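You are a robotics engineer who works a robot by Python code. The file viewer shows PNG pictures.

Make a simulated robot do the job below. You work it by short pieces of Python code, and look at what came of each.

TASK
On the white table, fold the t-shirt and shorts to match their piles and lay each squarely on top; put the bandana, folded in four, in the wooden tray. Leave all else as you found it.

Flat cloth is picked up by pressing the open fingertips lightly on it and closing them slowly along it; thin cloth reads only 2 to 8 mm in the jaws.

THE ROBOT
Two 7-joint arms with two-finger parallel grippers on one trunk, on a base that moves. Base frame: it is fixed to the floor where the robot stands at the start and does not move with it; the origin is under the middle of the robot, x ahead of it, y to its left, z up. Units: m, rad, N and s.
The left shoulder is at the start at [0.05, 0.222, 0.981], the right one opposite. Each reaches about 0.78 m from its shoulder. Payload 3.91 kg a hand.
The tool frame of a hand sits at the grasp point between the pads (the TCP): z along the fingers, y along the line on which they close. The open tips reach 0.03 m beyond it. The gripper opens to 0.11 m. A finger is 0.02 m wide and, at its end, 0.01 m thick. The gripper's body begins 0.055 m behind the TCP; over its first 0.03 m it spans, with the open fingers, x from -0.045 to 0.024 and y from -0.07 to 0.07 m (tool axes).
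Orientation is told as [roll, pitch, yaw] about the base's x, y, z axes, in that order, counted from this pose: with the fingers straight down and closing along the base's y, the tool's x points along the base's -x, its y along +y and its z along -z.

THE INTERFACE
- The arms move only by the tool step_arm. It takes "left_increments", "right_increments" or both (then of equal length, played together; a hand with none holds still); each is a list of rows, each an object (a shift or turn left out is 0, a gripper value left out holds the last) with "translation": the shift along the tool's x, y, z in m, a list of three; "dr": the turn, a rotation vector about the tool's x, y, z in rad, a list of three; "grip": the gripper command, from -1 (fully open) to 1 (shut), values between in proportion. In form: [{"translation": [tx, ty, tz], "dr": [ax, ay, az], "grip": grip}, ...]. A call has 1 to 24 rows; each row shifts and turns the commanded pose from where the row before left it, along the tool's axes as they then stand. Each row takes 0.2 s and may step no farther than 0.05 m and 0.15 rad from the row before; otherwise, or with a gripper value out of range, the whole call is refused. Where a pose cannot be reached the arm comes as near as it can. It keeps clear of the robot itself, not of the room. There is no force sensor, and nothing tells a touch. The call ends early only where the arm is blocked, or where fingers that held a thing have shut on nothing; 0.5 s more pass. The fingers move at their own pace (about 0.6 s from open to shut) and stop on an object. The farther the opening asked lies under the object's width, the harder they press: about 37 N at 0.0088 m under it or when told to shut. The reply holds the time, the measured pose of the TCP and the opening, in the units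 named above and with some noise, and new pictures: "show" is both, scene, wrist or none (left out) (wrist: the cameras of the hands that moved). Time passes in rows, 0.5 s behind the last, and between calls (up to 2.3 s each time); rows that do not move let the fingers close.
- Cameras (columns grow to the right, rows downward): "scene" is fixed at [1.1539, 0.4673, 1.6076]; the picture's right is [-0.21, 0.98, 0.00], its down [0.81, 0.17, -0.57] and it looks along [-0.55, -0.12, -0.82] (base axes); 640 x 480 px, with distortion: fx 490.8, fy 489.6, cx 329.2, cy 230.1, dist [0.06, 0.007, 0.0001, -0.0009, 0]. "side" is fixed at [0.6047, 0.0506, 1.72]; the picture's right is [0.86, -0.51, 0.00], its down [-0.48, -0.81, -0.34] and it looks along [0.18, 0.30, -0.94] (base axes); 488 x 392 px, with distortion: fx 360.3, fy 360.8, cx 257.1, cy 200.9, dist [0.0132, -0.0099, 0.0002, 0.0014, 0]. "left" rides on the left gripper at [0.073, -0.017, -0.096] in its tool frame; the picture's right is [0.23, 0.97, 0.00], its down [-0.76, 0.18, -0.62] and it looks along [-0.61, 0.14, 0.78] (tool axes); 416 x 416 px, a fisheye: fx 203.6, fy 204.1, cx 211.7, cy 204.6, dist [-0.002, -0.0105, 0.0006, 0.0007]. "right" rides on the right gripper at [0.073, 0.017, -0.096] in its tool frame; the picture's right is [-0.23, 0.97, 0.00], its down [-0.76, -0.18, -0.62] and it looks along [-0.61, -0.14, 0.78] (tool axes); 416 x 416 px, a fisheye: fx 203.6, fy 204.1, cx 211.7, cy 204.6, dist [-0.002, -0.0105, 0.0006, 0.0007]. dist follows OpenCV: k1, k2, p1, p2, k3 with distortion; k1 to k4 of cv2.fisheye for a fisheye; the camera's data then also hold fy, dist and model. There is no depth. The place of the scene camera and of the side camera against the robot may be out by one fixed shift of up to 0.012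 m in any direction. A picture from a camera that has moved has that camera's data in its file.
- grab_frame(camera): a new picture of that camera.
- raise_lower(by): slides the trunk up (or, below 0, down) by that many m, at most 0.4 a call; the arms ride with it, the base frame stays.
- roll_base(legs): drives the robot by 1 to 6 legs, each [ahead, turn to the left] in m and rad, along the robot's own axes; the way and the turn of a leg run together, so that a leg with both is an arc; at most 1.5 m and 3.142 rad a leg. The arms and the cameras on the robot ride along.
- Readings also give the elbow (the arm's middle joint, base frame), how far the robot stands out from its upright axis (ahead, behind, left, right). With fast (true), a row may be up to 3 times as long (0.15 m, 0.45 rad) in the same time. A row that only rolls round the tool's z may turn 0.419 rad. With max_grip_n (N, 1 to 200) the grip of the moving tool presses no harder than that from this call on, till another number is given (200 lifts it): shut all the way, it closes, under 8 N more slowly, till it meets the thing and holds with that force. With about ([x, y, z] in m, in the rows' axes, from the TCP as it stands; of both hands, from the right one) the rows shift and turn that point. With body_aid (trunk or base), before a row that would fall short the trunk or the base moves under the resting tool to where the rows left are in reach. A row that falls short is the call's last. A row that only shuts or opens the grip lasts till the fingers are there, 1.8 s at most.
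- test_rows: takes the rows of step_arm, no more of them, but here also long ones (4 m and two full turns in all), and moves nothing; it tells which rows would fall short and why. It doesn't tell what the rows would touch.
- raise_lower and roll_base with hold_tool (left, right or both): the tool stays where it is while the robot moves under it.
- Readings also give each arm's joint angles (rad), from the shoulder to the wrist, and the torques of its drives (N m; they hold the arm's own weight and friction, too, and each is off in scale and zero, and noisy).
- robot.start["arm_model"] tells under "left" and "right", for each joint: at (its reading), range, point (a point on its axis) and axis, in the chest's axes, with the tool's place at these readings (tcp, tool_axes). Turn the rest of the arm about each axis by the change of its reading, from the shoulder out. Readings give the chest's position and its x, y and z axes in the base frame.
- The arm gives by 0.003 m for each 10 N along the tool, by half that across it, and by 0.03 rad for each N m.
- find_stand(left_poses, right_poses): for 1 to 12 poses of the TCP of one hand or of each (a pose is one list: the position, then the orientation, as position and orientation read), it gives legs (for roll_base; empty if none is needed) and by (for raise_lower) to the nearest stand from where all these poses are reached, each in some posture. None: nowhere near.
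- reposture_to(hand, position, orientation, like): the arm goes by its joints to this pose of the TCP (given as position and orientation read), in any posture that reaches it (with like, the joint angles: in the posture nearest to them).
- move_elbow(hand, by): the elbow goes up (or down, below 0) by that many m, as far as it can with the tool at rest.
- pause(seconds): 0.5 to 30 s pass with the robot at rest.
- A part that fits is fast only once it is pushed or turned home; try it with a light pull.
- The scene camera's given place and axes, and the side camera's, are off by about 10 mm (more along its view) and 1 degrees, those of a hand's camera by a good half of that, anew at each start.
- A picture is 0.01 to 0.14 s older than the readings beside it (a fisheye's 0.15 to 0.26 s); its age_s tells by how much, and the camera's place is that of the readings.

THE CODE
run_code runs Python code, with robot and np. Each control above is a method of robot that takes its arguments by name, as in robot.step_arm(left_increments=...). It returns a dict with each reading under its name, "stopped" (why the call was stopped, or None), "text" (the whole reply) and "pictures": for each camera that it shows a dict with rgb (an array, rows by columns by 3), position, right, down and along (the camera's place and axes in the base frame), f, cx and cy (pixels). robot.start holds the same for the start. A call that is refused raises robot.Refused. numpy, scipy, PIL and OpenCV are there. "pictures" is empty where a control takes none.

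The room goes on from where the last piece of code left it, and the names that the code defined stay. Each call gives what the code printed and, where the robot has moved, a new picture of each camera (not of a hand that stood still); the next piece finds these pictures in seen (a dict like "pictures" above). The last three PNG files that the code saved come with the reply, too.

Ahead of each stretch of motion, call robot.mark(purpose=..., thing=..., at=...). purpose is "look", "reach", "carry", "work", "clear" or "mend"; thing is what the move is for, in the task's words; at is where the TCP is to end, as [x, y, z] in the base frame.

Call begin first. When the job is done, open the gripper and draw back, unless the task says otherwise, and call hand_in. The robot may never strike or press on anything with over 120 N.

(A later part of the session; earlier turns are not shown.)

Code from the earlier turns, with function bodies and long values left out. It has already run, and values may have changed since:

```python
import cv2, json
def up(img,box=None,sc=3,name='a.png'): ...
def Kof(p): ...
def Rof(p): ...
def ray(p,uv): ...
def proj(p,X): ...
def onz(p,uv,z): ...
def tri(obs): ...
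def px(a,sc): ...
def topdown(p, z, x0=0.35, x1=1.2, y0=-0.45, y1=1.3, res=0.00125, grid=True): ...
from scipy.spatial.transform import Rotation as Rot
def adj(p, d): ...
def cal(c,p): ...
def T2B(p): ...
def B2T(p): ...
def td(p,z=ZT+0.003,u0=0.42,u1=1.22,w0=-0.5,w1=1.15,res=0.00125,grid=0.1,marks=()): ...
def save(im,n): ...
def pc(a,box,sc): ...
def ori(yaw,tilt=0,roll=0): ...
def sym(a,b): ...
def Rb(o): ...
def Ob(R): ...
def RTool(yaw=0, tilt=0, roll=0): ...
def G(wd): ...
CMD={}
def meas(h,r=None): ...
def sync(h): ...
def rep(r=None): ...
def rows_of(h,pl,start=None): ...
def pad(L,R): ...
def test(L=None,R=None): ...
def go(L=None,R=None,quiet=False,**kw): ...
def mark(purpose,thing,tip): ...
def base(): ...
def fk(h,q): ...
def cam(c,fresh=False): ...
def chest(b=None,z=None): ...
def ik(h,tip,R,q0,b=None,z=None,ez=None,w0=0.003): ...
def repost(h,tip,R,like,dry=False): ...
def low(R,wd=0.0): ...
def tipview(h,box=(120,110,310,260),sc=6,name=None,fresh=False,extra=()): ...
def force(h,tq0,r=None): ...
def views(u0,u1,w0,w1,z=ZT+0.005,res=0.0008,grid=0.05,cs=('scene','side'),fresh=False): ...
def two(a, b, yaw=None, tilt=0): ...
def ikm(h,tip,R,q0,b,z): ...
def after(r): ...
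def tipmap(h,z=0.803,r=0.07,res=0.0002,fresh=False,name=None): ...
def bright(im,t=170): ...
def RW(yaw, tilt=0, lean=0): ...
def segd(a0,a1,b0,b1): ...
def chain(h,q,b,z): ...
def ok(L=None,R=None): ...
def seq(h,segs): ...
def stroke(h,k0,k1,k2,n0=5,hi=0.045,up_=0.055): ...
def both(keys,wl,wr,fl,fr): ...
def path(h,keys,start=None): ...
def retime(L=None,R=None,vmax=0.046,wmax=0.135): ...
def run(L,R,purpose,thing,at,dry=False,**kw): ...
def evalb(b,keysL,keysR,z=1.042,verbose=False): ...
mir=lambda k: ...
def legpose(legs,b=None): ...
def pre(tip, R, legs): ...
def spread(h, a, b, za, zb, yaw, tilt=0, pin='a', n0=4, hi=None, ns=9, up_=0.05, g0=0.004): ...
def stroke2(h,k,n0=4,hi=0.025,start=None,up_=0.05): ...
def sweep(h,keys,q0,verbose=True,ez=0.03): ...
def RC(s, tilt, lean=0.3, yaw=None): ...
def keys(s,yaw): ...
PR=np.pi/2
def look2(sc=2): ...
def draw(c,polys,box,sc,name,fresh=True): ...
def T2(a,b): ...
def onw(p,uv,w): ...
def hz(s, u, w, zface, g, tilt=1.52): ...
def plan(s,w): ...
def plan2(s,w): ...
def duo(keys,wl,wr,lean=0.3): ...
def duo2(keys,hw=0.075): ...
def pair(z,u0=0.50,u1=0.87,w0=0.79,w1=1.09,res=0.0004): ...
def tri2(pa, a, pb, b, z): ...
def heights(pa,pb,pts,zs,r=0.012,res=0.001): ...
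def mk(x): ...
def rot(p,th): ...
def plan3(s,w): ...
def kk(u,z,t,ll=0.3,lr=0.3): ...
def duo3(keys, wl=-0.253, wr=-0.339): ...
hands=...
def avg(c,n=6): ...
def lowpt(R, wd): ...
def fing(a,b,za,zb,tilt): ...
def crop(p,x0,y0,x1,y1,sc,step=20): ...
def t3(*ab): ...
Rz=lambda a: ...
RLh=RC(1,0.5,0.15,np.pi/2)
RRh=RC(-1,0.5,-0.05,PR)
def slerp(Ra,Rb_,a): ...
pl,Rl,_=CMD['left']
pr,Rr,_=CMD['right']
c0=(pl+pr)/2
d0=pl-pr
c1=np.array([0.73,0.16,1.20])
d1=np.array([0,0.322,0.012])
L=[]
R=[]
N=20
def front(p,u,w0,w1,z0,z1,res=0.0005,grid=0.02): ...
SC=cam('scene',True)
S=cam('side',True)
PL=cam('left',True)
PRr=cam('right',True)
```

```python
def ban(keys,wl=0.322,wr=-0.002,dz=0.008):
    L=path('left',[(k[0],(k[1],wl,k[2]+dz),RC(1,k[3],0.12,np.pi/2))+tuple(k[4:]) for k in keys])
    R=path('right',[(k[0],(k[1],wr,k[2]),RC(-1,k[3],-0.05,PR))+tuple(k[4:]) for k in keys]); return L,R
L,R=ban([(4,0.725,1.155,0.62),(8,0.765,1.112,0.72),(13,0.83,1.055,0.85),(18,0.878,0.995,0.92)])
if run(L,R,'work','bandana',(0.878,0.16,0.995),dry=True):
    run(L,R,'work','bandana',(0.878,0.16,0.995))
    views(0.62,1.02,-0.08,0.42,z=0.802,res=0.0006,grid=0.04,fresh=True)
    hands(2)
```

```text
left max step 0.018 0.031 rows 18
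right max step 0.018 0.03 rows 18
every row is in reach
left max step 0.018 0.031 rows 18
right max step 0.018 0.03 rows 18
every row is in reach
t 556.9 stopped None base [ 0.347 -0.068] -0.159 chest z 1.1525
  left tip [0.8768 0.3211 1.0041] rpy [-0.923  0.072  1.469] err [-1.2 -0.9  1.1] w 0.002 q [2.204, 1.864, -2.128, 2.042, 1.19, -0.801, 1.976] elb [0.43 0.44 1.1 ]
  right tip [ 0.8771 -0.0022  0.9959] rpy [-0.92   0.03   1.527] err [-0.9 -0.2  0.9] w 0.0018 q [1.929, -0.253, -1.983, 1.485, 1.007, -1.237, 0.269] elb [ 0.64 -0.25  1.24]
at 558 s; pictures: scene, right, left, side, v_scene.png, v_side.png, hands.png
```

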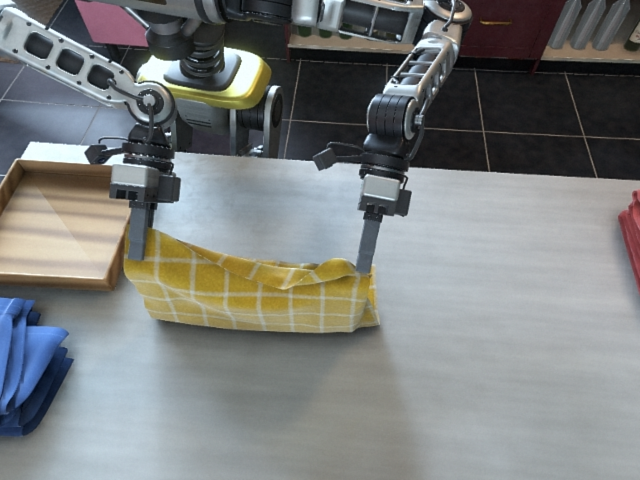

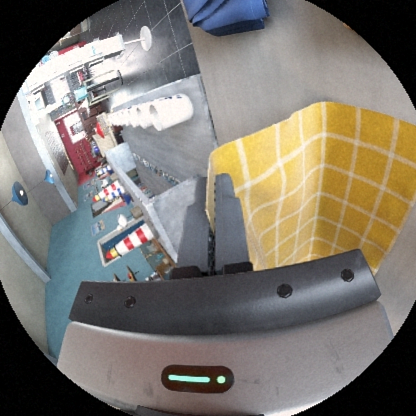

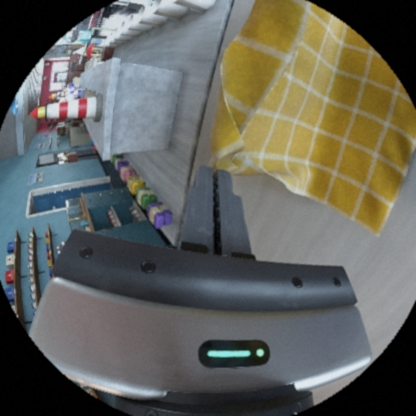

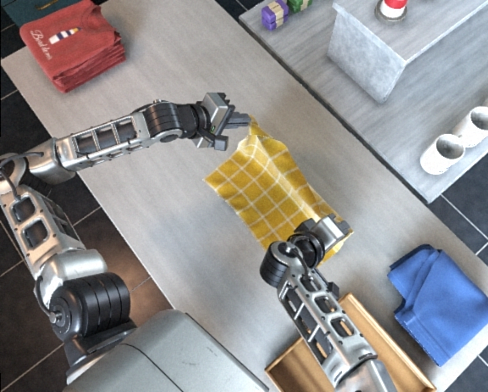

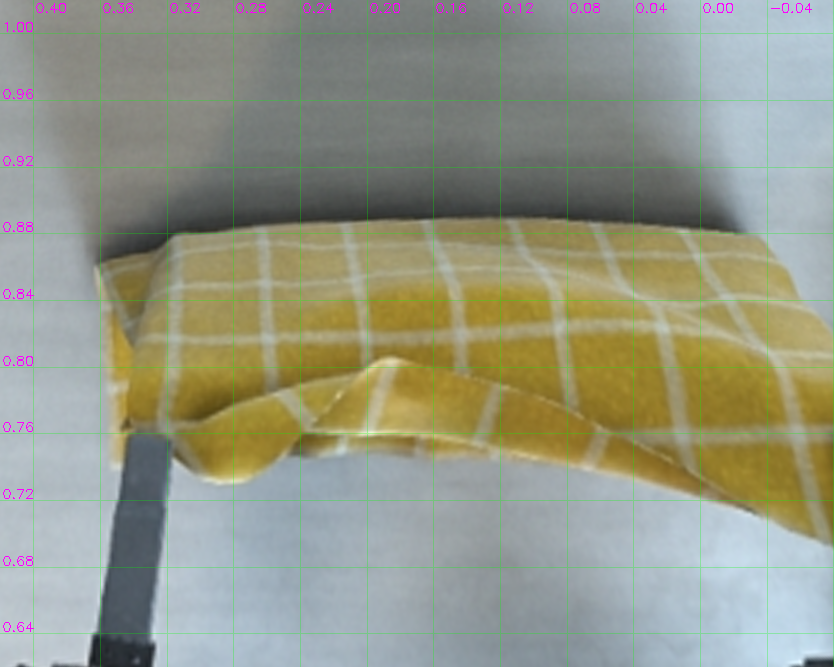

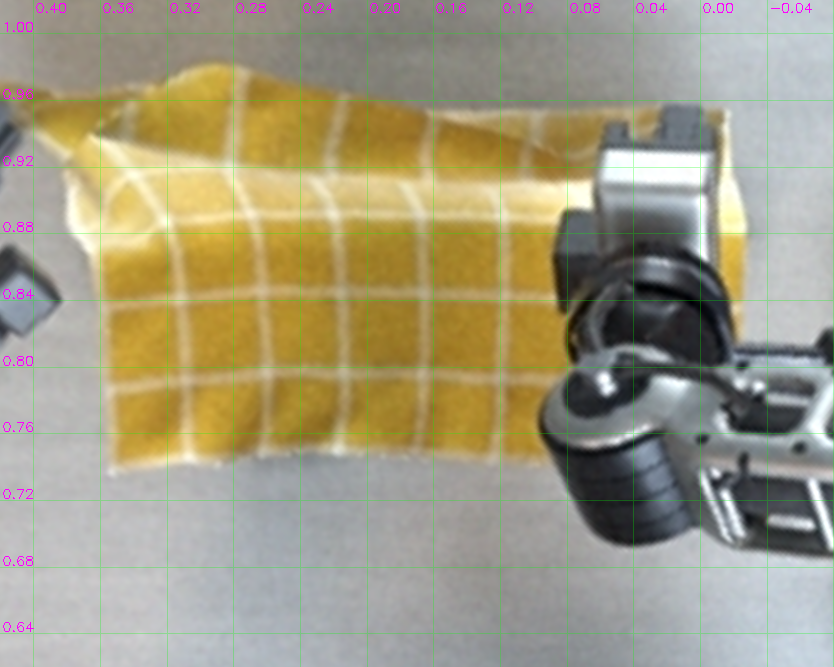

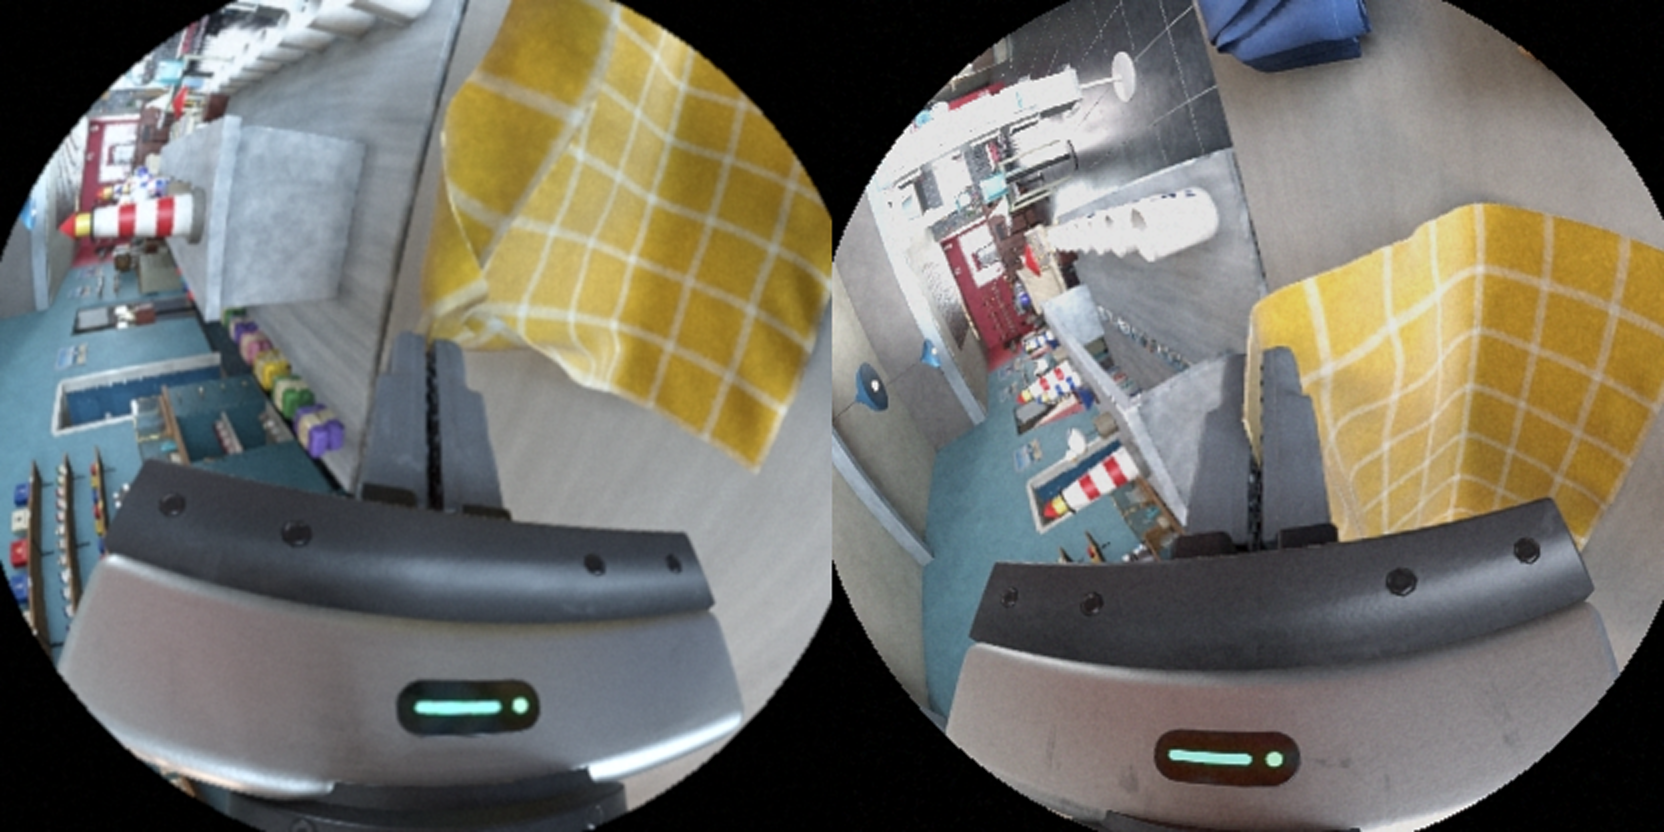

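```python
L,R=ban([(4,0.906,0.958,0.95),(7,0.905,0.935,0.97),(11,0.862,0.905,0.97),(15,0.815,0.862,0.95),(18,0.793,0.832,0.92)],wl=0.320,dz=0.003)
if run(L,R,'work','bandana',(0.79,0.16,0.83),dry=True):
    run(L,R,'work','bandana',(0.79,0.16,0.83))
    views(0.62,1.02,-0.08,0.42,z=0.805,res=0.0006,grid=0.04,fresh=True)
    hands(2)
```

```text
left max step 0.017 0.01 rows 18
right max step 0.017 0.01 rows 18
every row is in reach
left max step 0.017 0.01 rows 18
right max step 0.017 0.01 rows 18
every row is in reach
t 562.1 stopped None base [ 0.347 -0.068] -0.159 chest z 1.1535
  left tip [0.7924 0.3184 0.8359] rpy [-0.923  0.073  1.474] err [-0.6 -1.6  0.9] w 0.002 q [1.948, 2.025, -2.513, 2.079, 0.41, -0.305, 2.48] elb [0.37 0.43 1.09]
  right tip [ 0.792  -0.002   0.8326] rpy [-0.923  0.03   1.53 ] err [-1.  -0.   0.6] w 0.0018 q [1.339, -0.237, -2.03, 1.583, 0.44, -1.525, 0.422] elb [ 0.65 -0.25  1.08]
at 563 s; pictures: scene, right, left, side, v_scene.png, v_side.png, hands.png
```

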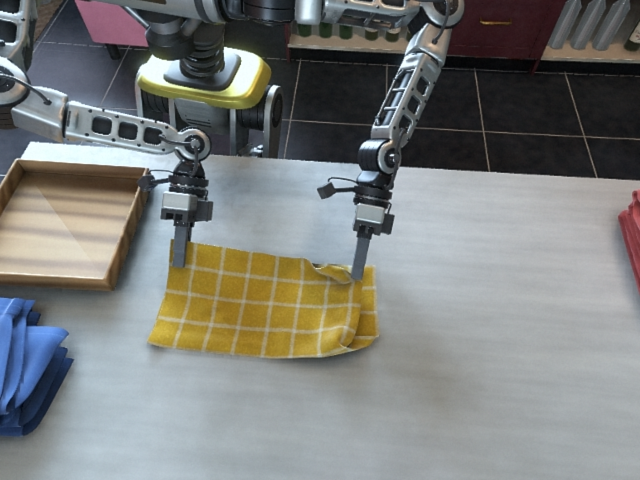

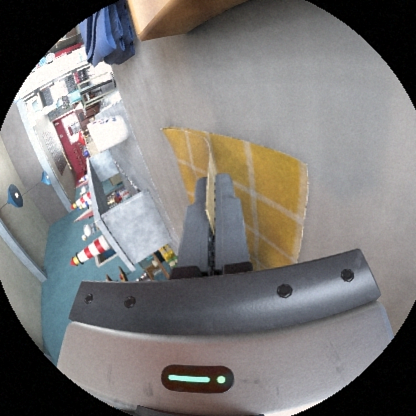

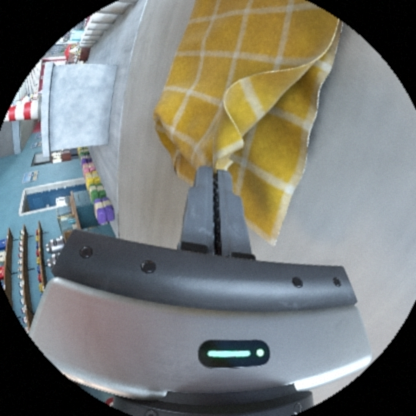

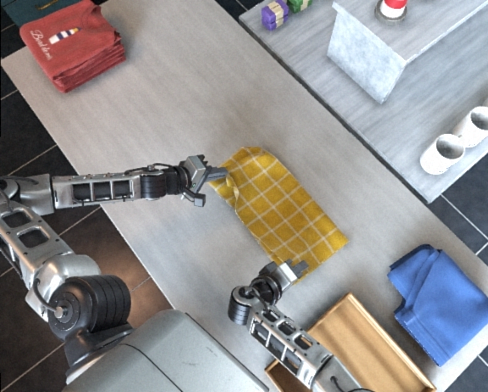

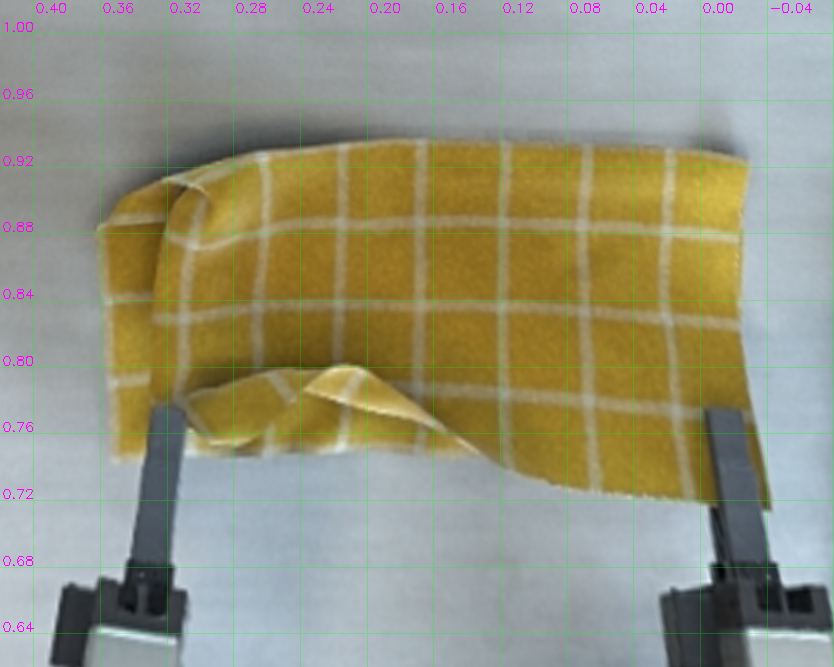

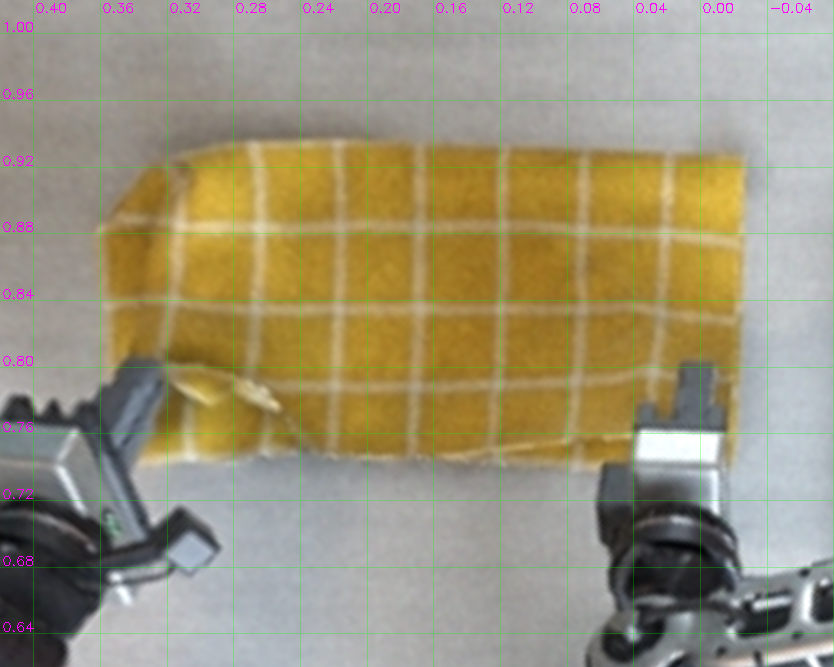

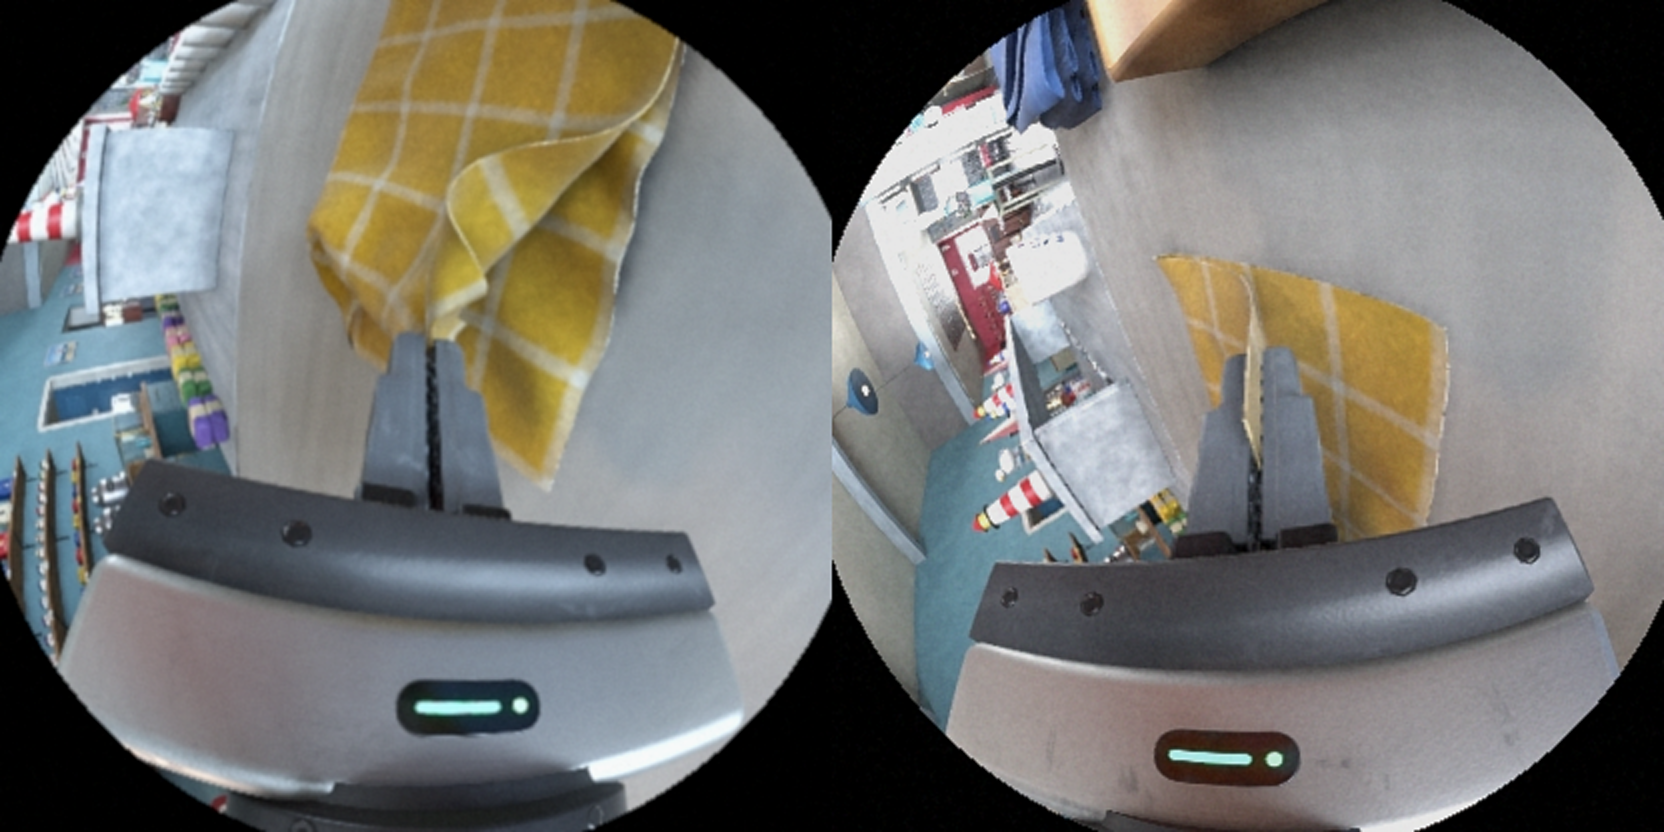

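```python
RU=RTool(np.pi/4,0.55); P=np.array([0.786,0.316,0.842])
L=path('left',[(12,P-0.008*RU[:,0],RU)])
if run(L,None,'work','bandana',P,dry=True):
    run(L,None,'work','bandana',P)
    views(0.68,0.98,0.16,0.42,z=0.81,res=0.0004,grid=0.02,fresh=True)
    PL=cam('left',True); save(crop(PL,70,0,370,250,4),'z1.png')
```

```text
left max step 0.003 0.096 rows 12
every row is in reach
left max step 0.003 0.096 rows 12
every row is in reach
t 565.7 stopped None base [ 0.347 -0.068] -0.159 chest z 1.153
  left tip [0.7896 0.3199 0.8472] rpy [-0.003 -0.548  0.787] err [-1.2 -0.9  1. ] w 0.002 q [1.576, 1.501, -2.025, 2.149, 0.742, -1.288, 1.831] elb [0.52 0.43 1.14]
  right tip [ 0.7923 -0.0022  0.8328] rpy [-0.922  0.03   1.53 ] err [-0.7 -0.2  0.8] w 0.0018 q [1.342, -0.237, -2.03, 1.583, 0.442, -1.525, 0.422] elb [ 0.65 -0.25  1.08]
at 566 s; pictures: scene, left, side, v_scene.png, v_side.png, z1.png
```

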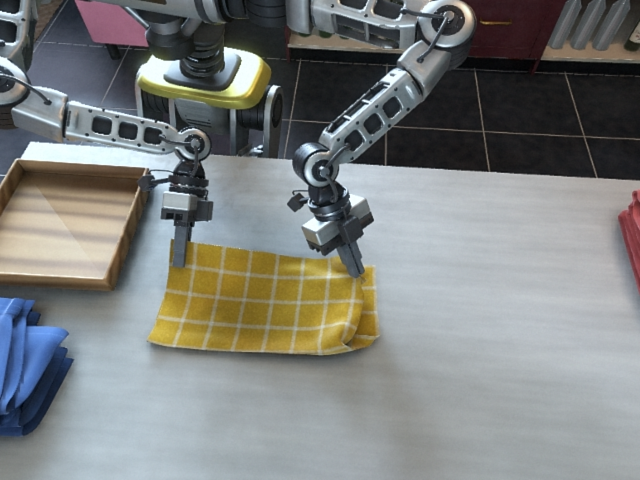

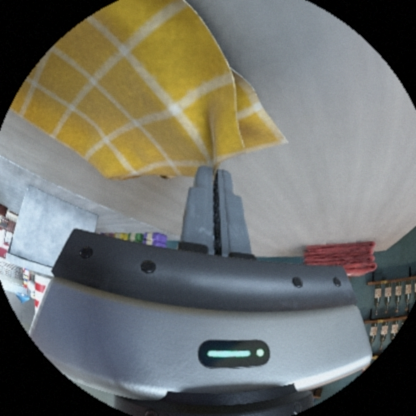

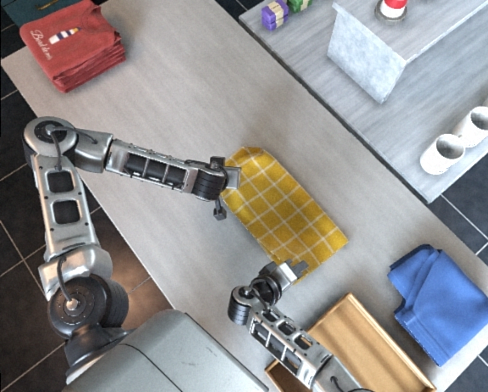

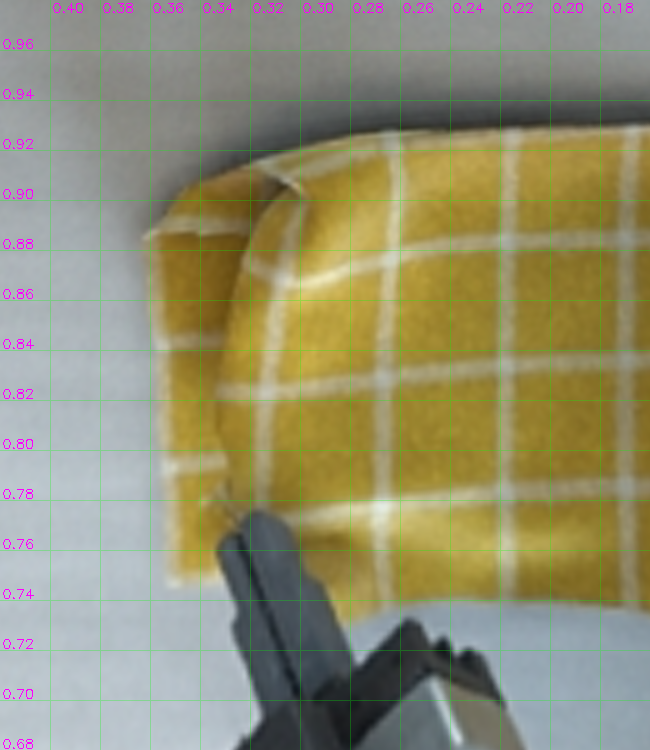

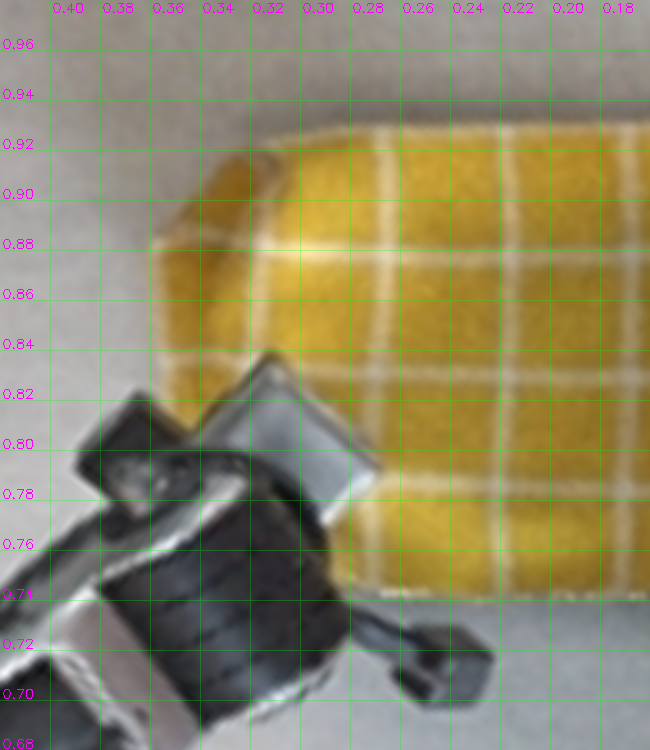

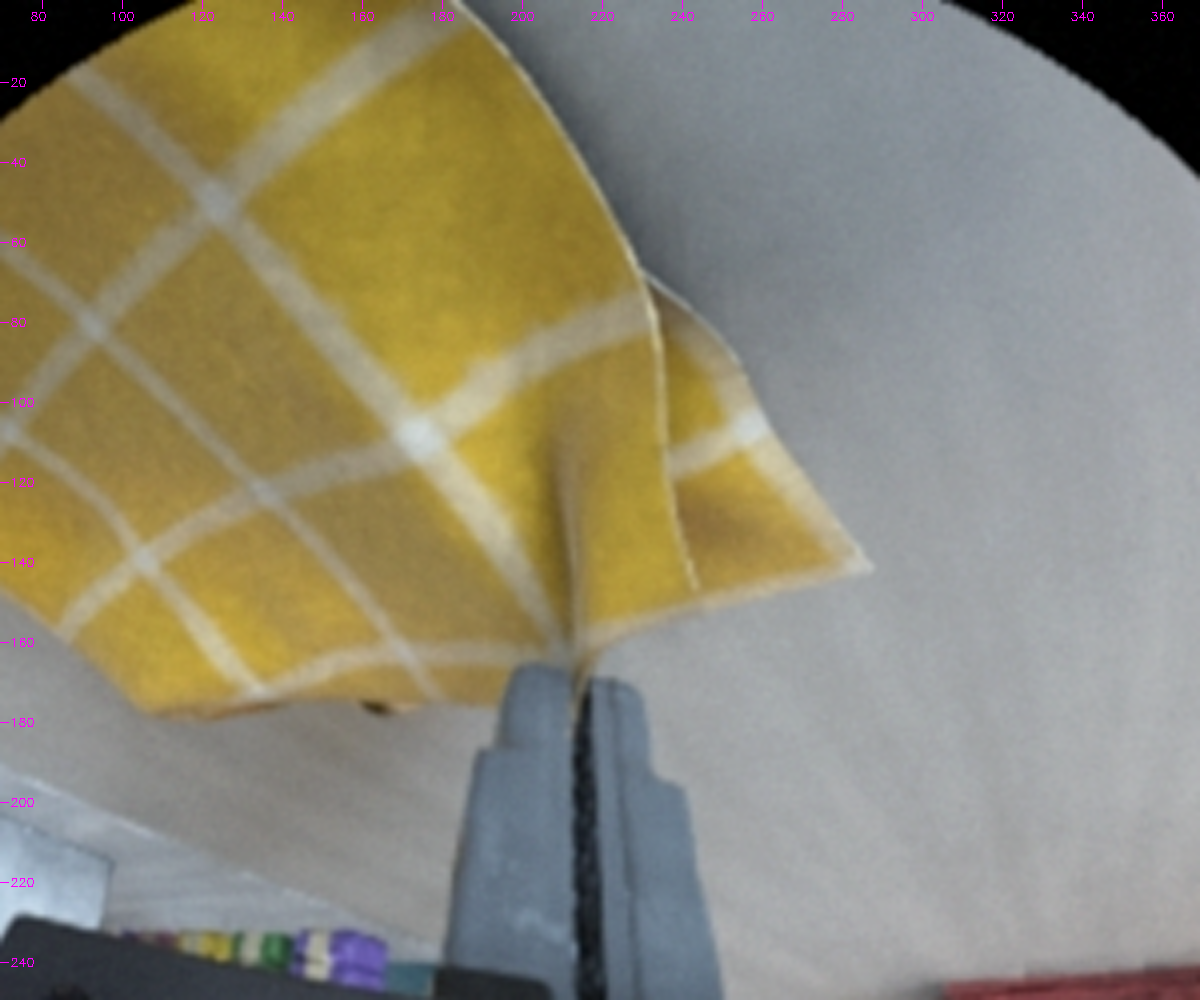

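```python
o=-0.008*RU[:,0]
L=path('left',[(6,np.array([0.84,0.288,0.925])+o),(12,np.array([0.895,0.258,0.98])+o)])
if run(L,None,'mend','bandana',(0.895,0.258,0.98),dry=True):
    run(L,None,'mend','bandana',(0.895,0.258,0.98))
    SC=cam('scene',True);S=cam('side',True);PL=cam('left',True)
    save(np.hstack([crop(SC,240,210,410,380,4),crop(S,180,100,316,236,5)]),'z2.png'); save(crop(PL,70,0,370,250,3),'z1.png')
```

```text
left max step 0.019 0.0 rows 12
every row is in reach
left max step 0.019 0.0 rows 12
every row is in reach
t 568.6 stopped None base [ 0.347 -0.068] -0.159 chest z 1.1534
  left tip [0.8984 0.2614 0.9854] rpy [-0.007 -0.548  0.788] err [-1.5 -1.5  1.2] w 0.002 q [1.822, 1.155, -1.817, 1.845, 1.117, -1.557, 1.637] elb [0.61 0.38 1.18]
  right tip [ 0.7923 -0.0022  0.8329] rpy [-0.923  0.03   1.53 ] err [-0.7 -0.2  0.9] w 0.0018 q [1.34, -0.237, -2.03, 1.583, 0.442, -1.525, 0.422] elb [ 0.65 -0.25  1.08]
at 569 s; pictures: scene, left, side, z2.png, z1.png
```

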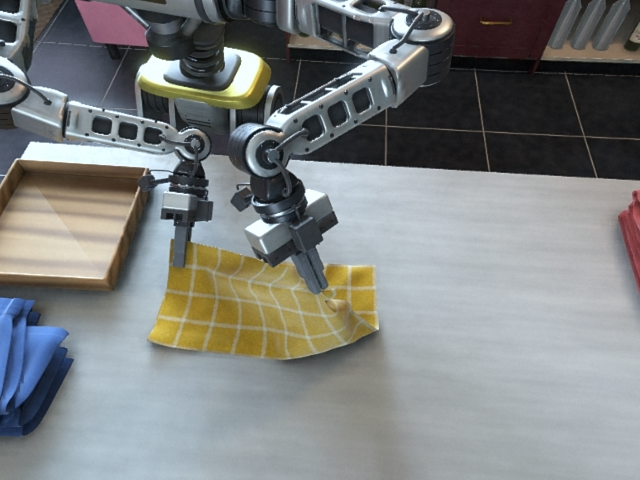

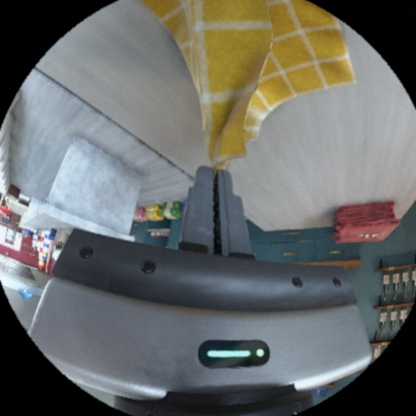

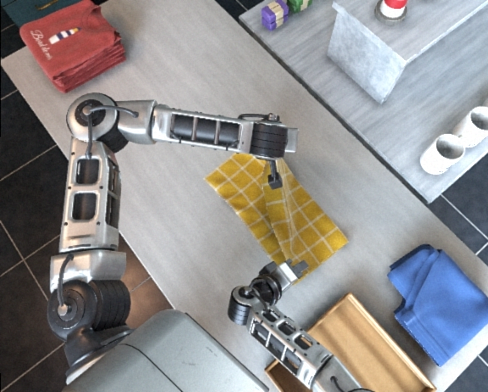

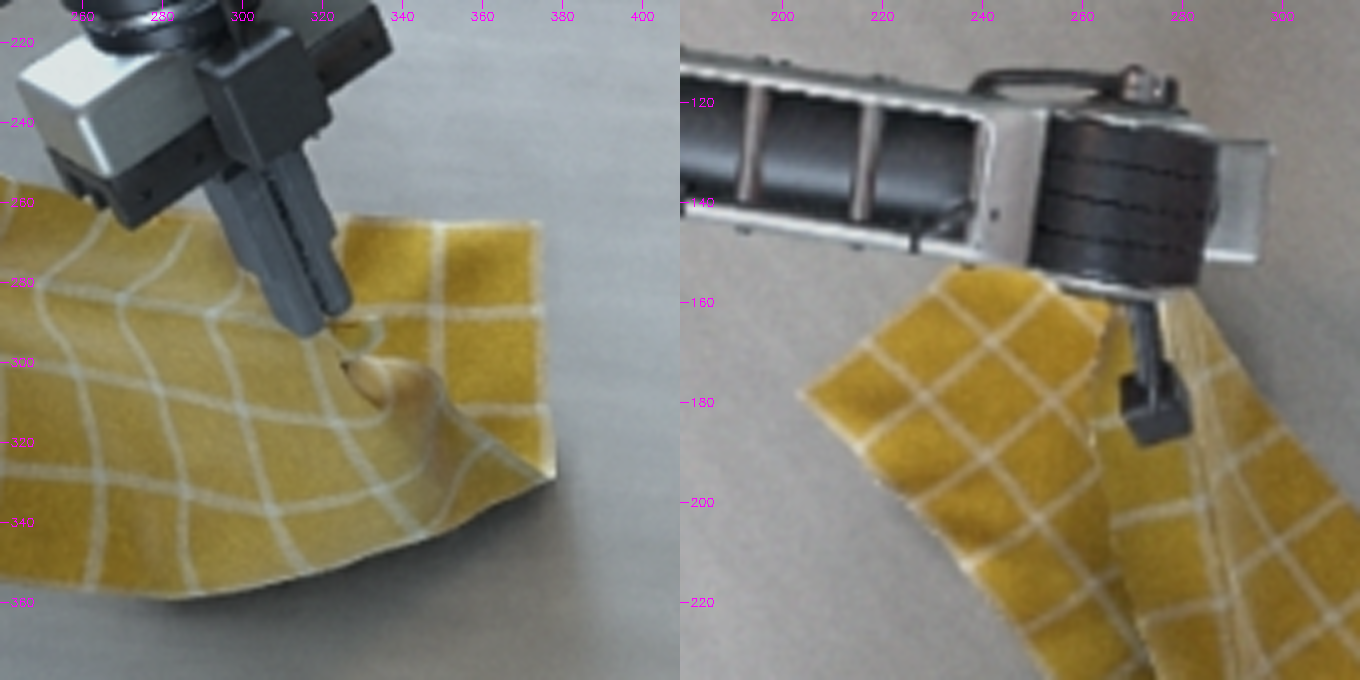

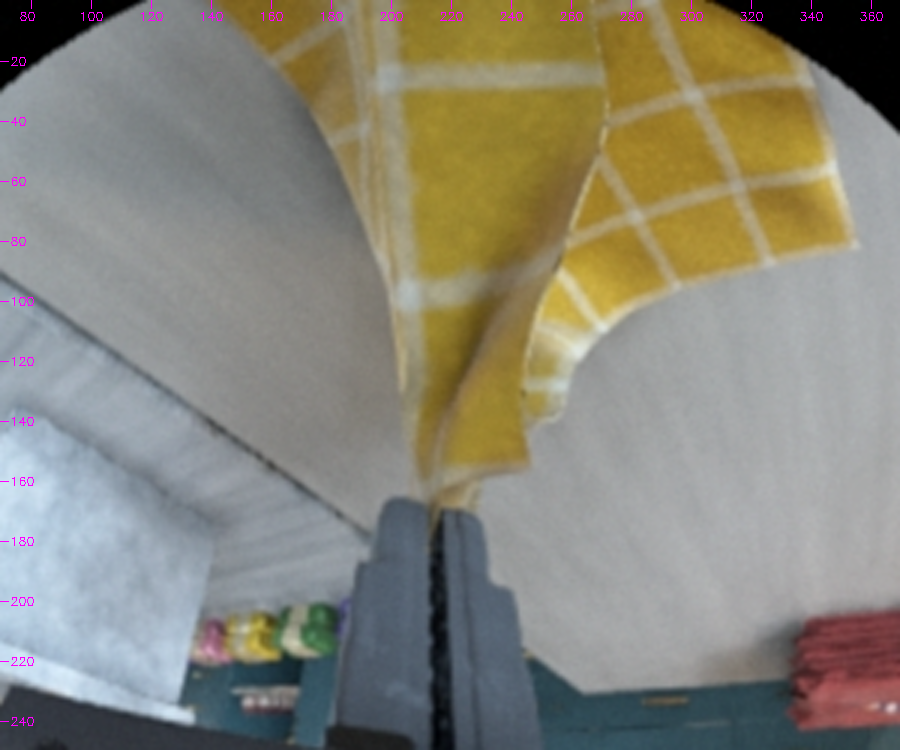

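```python
L=path('left',[(5,np.array([0.868,0.272,0.945])+o),(10,np.array([0.82,0.298,0.893])+o),(15,np.array([0.784,0.317,0.84])+o)])
if run(L,None,'work','bandana',(0.784,0.317,0.84),dry=True):
    run(L,None,'work','bandana',(0.784,0.317,0.84))
    views(0.68,0.98,0.16,0.42,z=0.81,res=0.0004,grid=0.02,fresh=True)
    PL=cam('left',True); save(crop(PL,70,0,370,250,3),'z1.png')
```

```text
left max step 0.016 0.0 rows 15
every row is in reach
left max step 0.016 0.0 rows 15
every row is in reach
t 572.2 stopped None base [ 0.347 -0.068] -0.159 chest z 1.1534
  left tip [0.7876 0.3208 0.845 ] rpy [-0.009 -0.55   0.788] err [-1.2 -1.   0.8] w 0.002 q [1.517, 1.51, -1.976, 2.152, 0.728, -1.279, 1.834] elb [0.52 0.43 1.14]
  right tip [ 0.7923 -0.0022  0.8329] rpy [-0.923  0.03   1.53 ] err [-0.7 -0.2  0.9] w 0.0018 q [1.34, -0.237, -2.03, 1.583, 0.442, -1.525, 0.422] elb [ 0.65 -0.25  1.08]
at 572 s; pictures: scene, left, side, v_scene.png, v_side.png, z1.png
```

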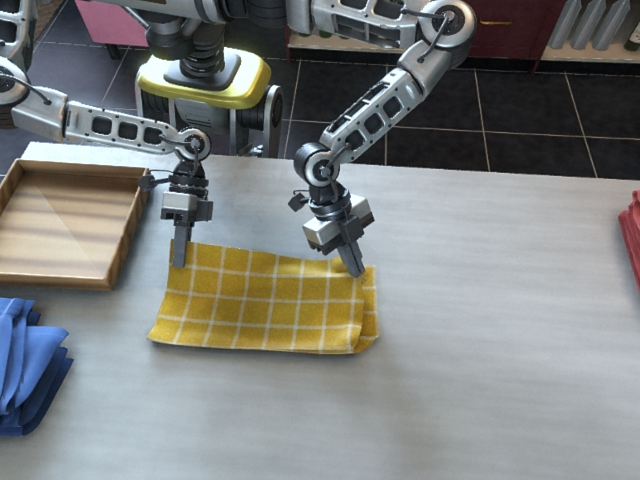

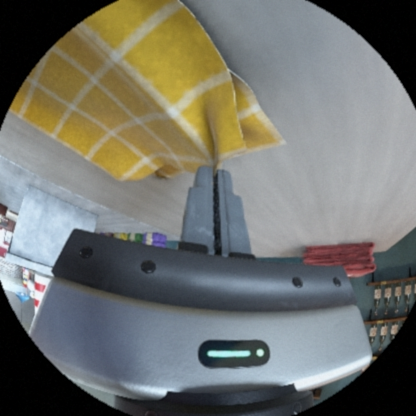

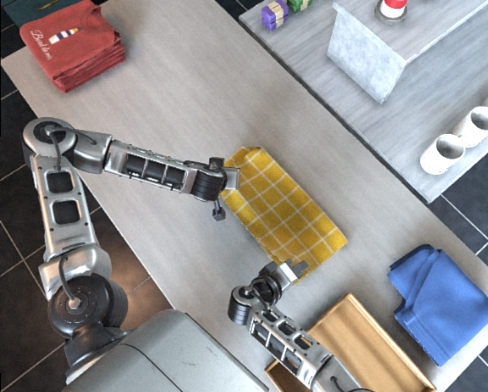

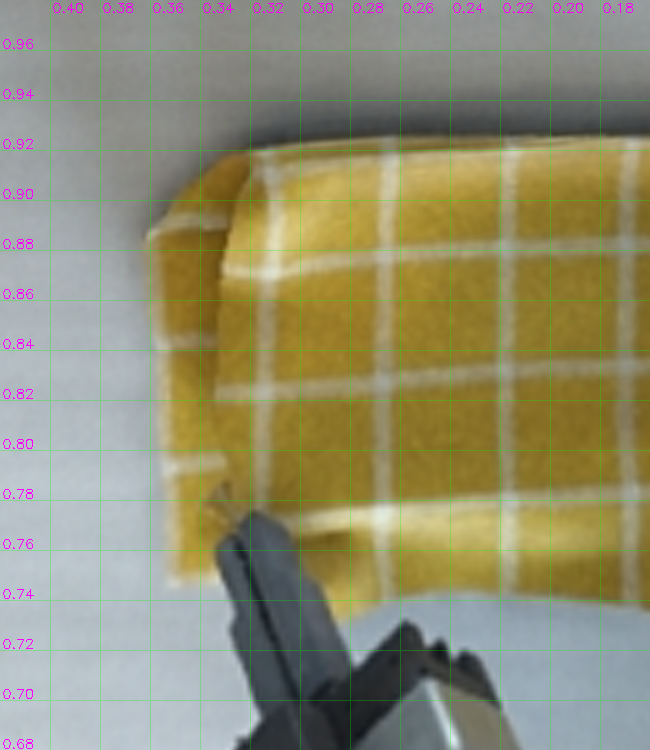

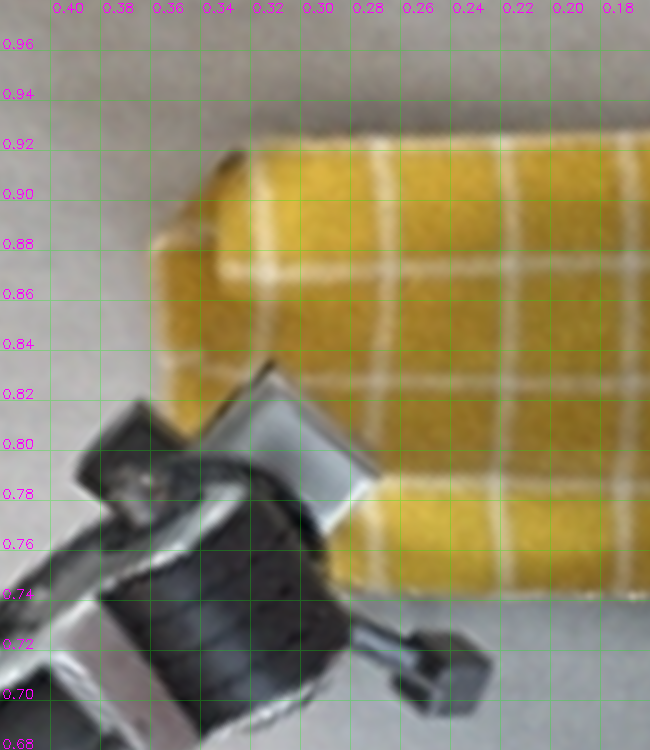

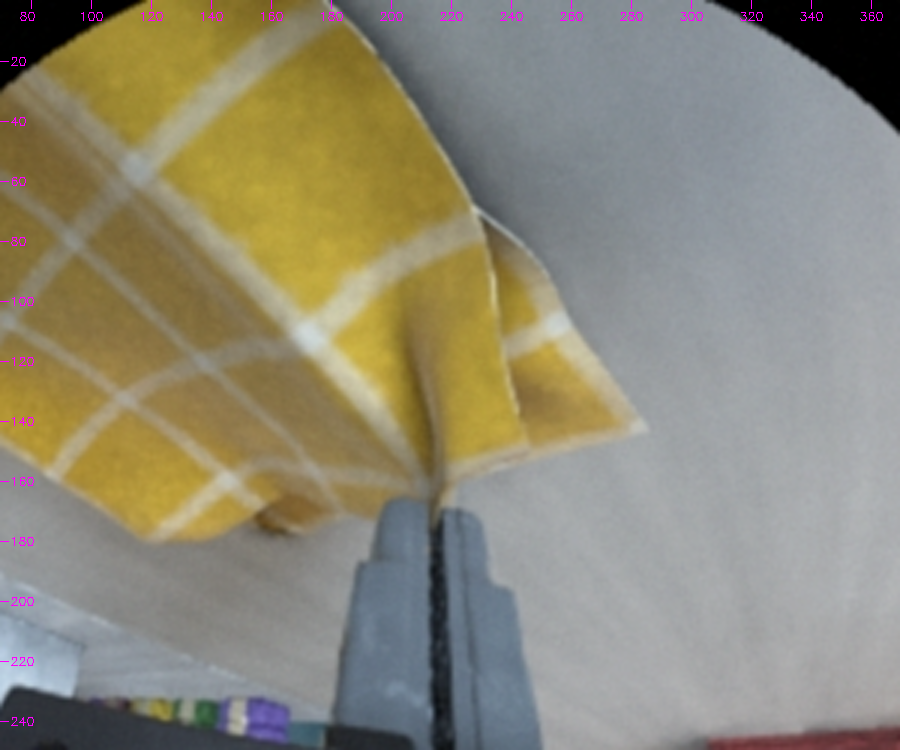

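```python
L=path('left',[(4,np.array([0.784,0.286,0.834])+o),(7,np.array([0.784,0.279,0.815])+o)])
if run(L,None,'mend','bandana',(0.784,0.317,0.81),dry=True):
    run(L,None,'mend','bandana',(0.784,0.317,0.81))
    views(0.68,0.98,0.16,0.42,z=0.81,res=0.0004,grid=0.02,fresh=True)
    PL=cam('left',True); save(crop(PL,70,0,370,250,3),'z1.png')
```

```text
left max step 0.009 0.0 rows 7
every row is in reach
left max step 0.009 0.0 rows 7
every row is in reach
t 573.9 stopped None base [ 0.347 -0.068] -0.159 chest z 1.1533
  left tip [0.7881 0.2832 0.8201] rpy [-0.007 -0.55   0.788] err [-0.7 -0.6  0.9] w 0.002 q [1.515, 1.358, -2.072, 2.145, 0.681, -1.306, 2.016] elb [0.56 0.41 1.14]
  right tip [ 0.7923 -0.0022  0.8329] rpy [-0.921  0.03   1.53 ] err [-0.7 -0.2  0.9] w 0.0018 q [1.342, -0.237, -2.03, 1.583, 0.442, -1.525, 0.422] elb [ 0.65 -0.25  1.08]
at 574 s; pictures: scene, left, side, v_scene.png, v_side.png, z1.png
```

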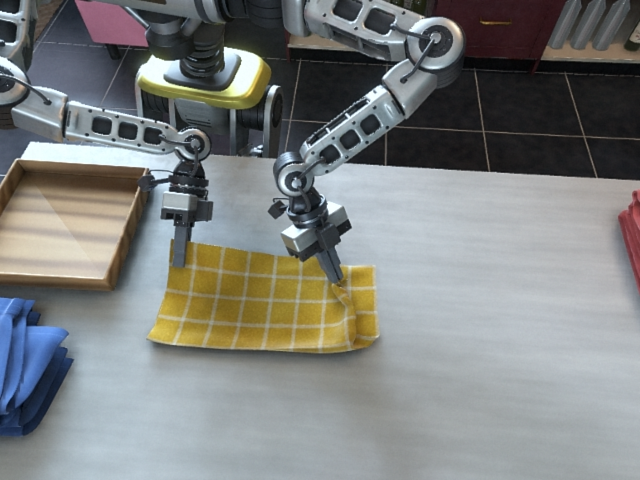

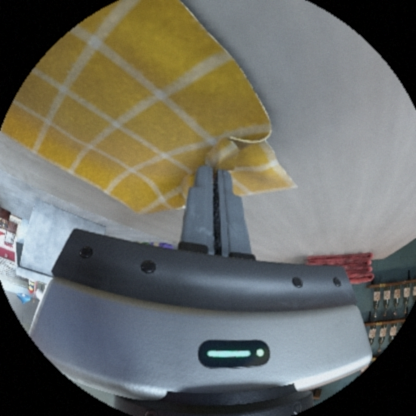

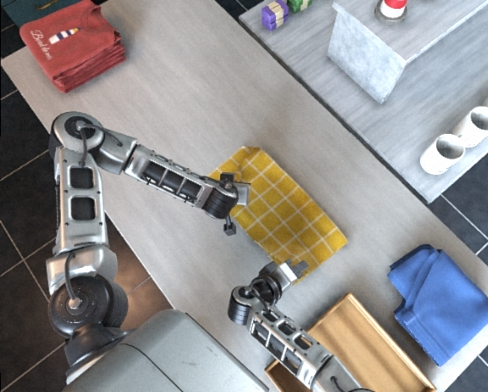

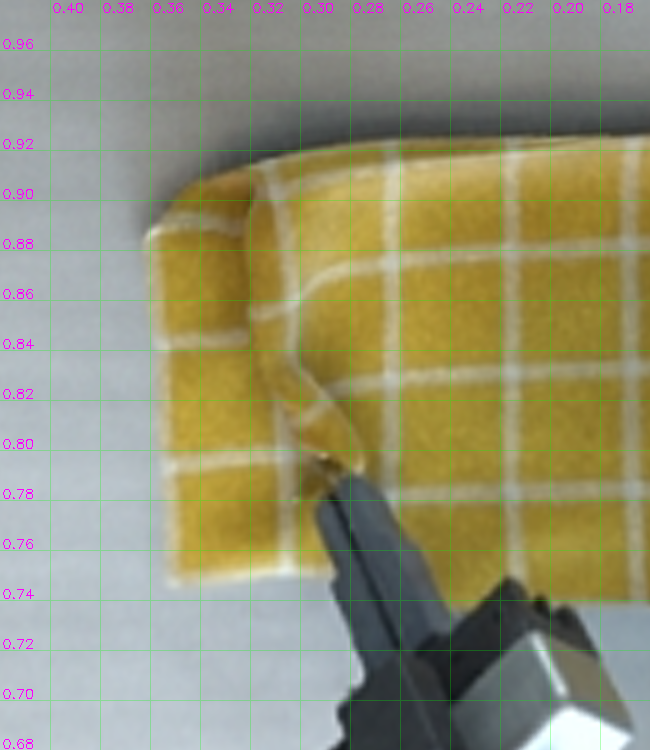

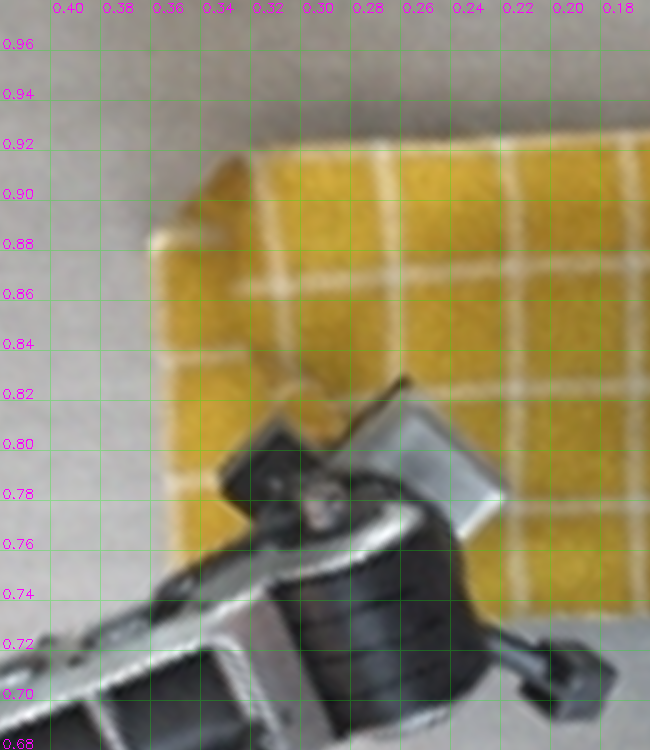

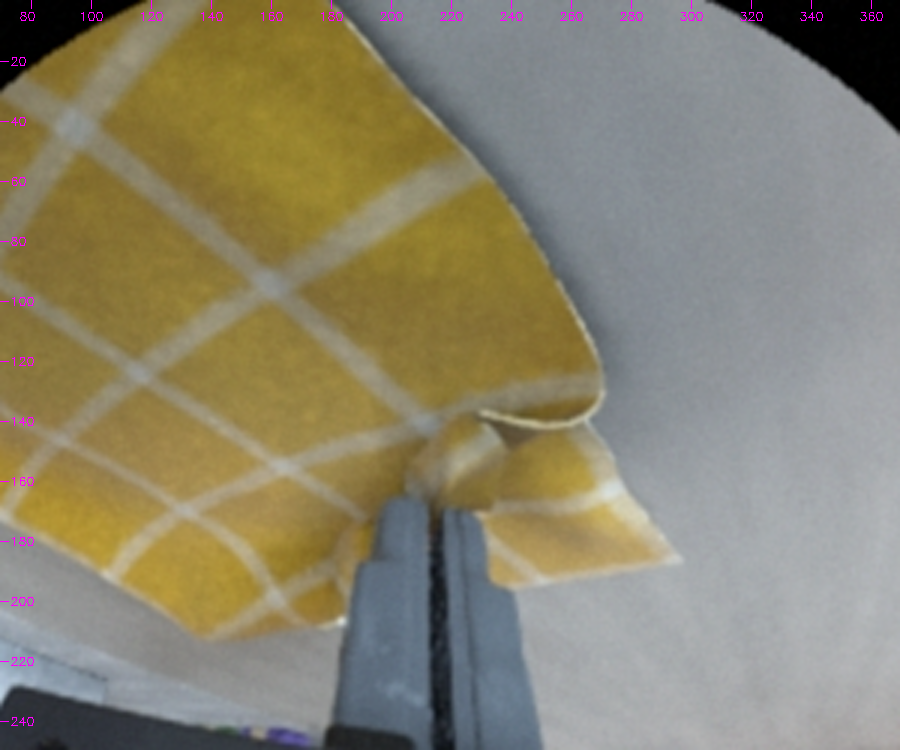

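```python
RU2=RTool(np.pi/4,0.8); o2=-0.008*RU2[:,0]
L=path('left',[(4,np.array([0.782,0.298,0.85])+o,RTool(np.pi/4,0.68)),(8,np.array([0.781,0.321,0.845])+o2,RU2)])
if run(L,None,'mend','bandana',(0.781,0.321,0.845),dry=True):
    run(L,None,'mend','bandana',(0.781,0.321,0.845))
    views(0.68,0.98,0.16,0.42,z=0.81,res=0.0004,grid=0.02,fresh=True)
    PL=cam('left',True); save(crop(PL,70,0,370,250,3),'z1.png')
```

```text
left max step 0.012 0.033 rows 8
every row is in reach
left max step 0.012 0.033 rows 8
every row is in reach
t 575.9 stopped None base [ 0.347 -0.068] -0.159 chest z 1.1533
  left tip [0.7833 0.3238 0.8514] rpy [-0.003 -0.803  0.783] err [-1.7 -1.1  0.6] w 0.002 q [1.477, 1.463, -2.089, 2.248, 0.37, -1.429, 2.077] elb [0.53 0.42 1.14]
  right tip [ 0.7923 -0.0023  0.8329] rpy [-0.921  0.03   1.53 ] err [-0.7 -0.3  0.9] w 0.0018 q [1.342, -0.237, -2.03, 1.583, 0.442, -1.525, 0.422] elb [ 0.65 -0.25  1.08]
at 576 s; pictures: scene, left, side, v_scene.png, v_side.png, z1.png
```

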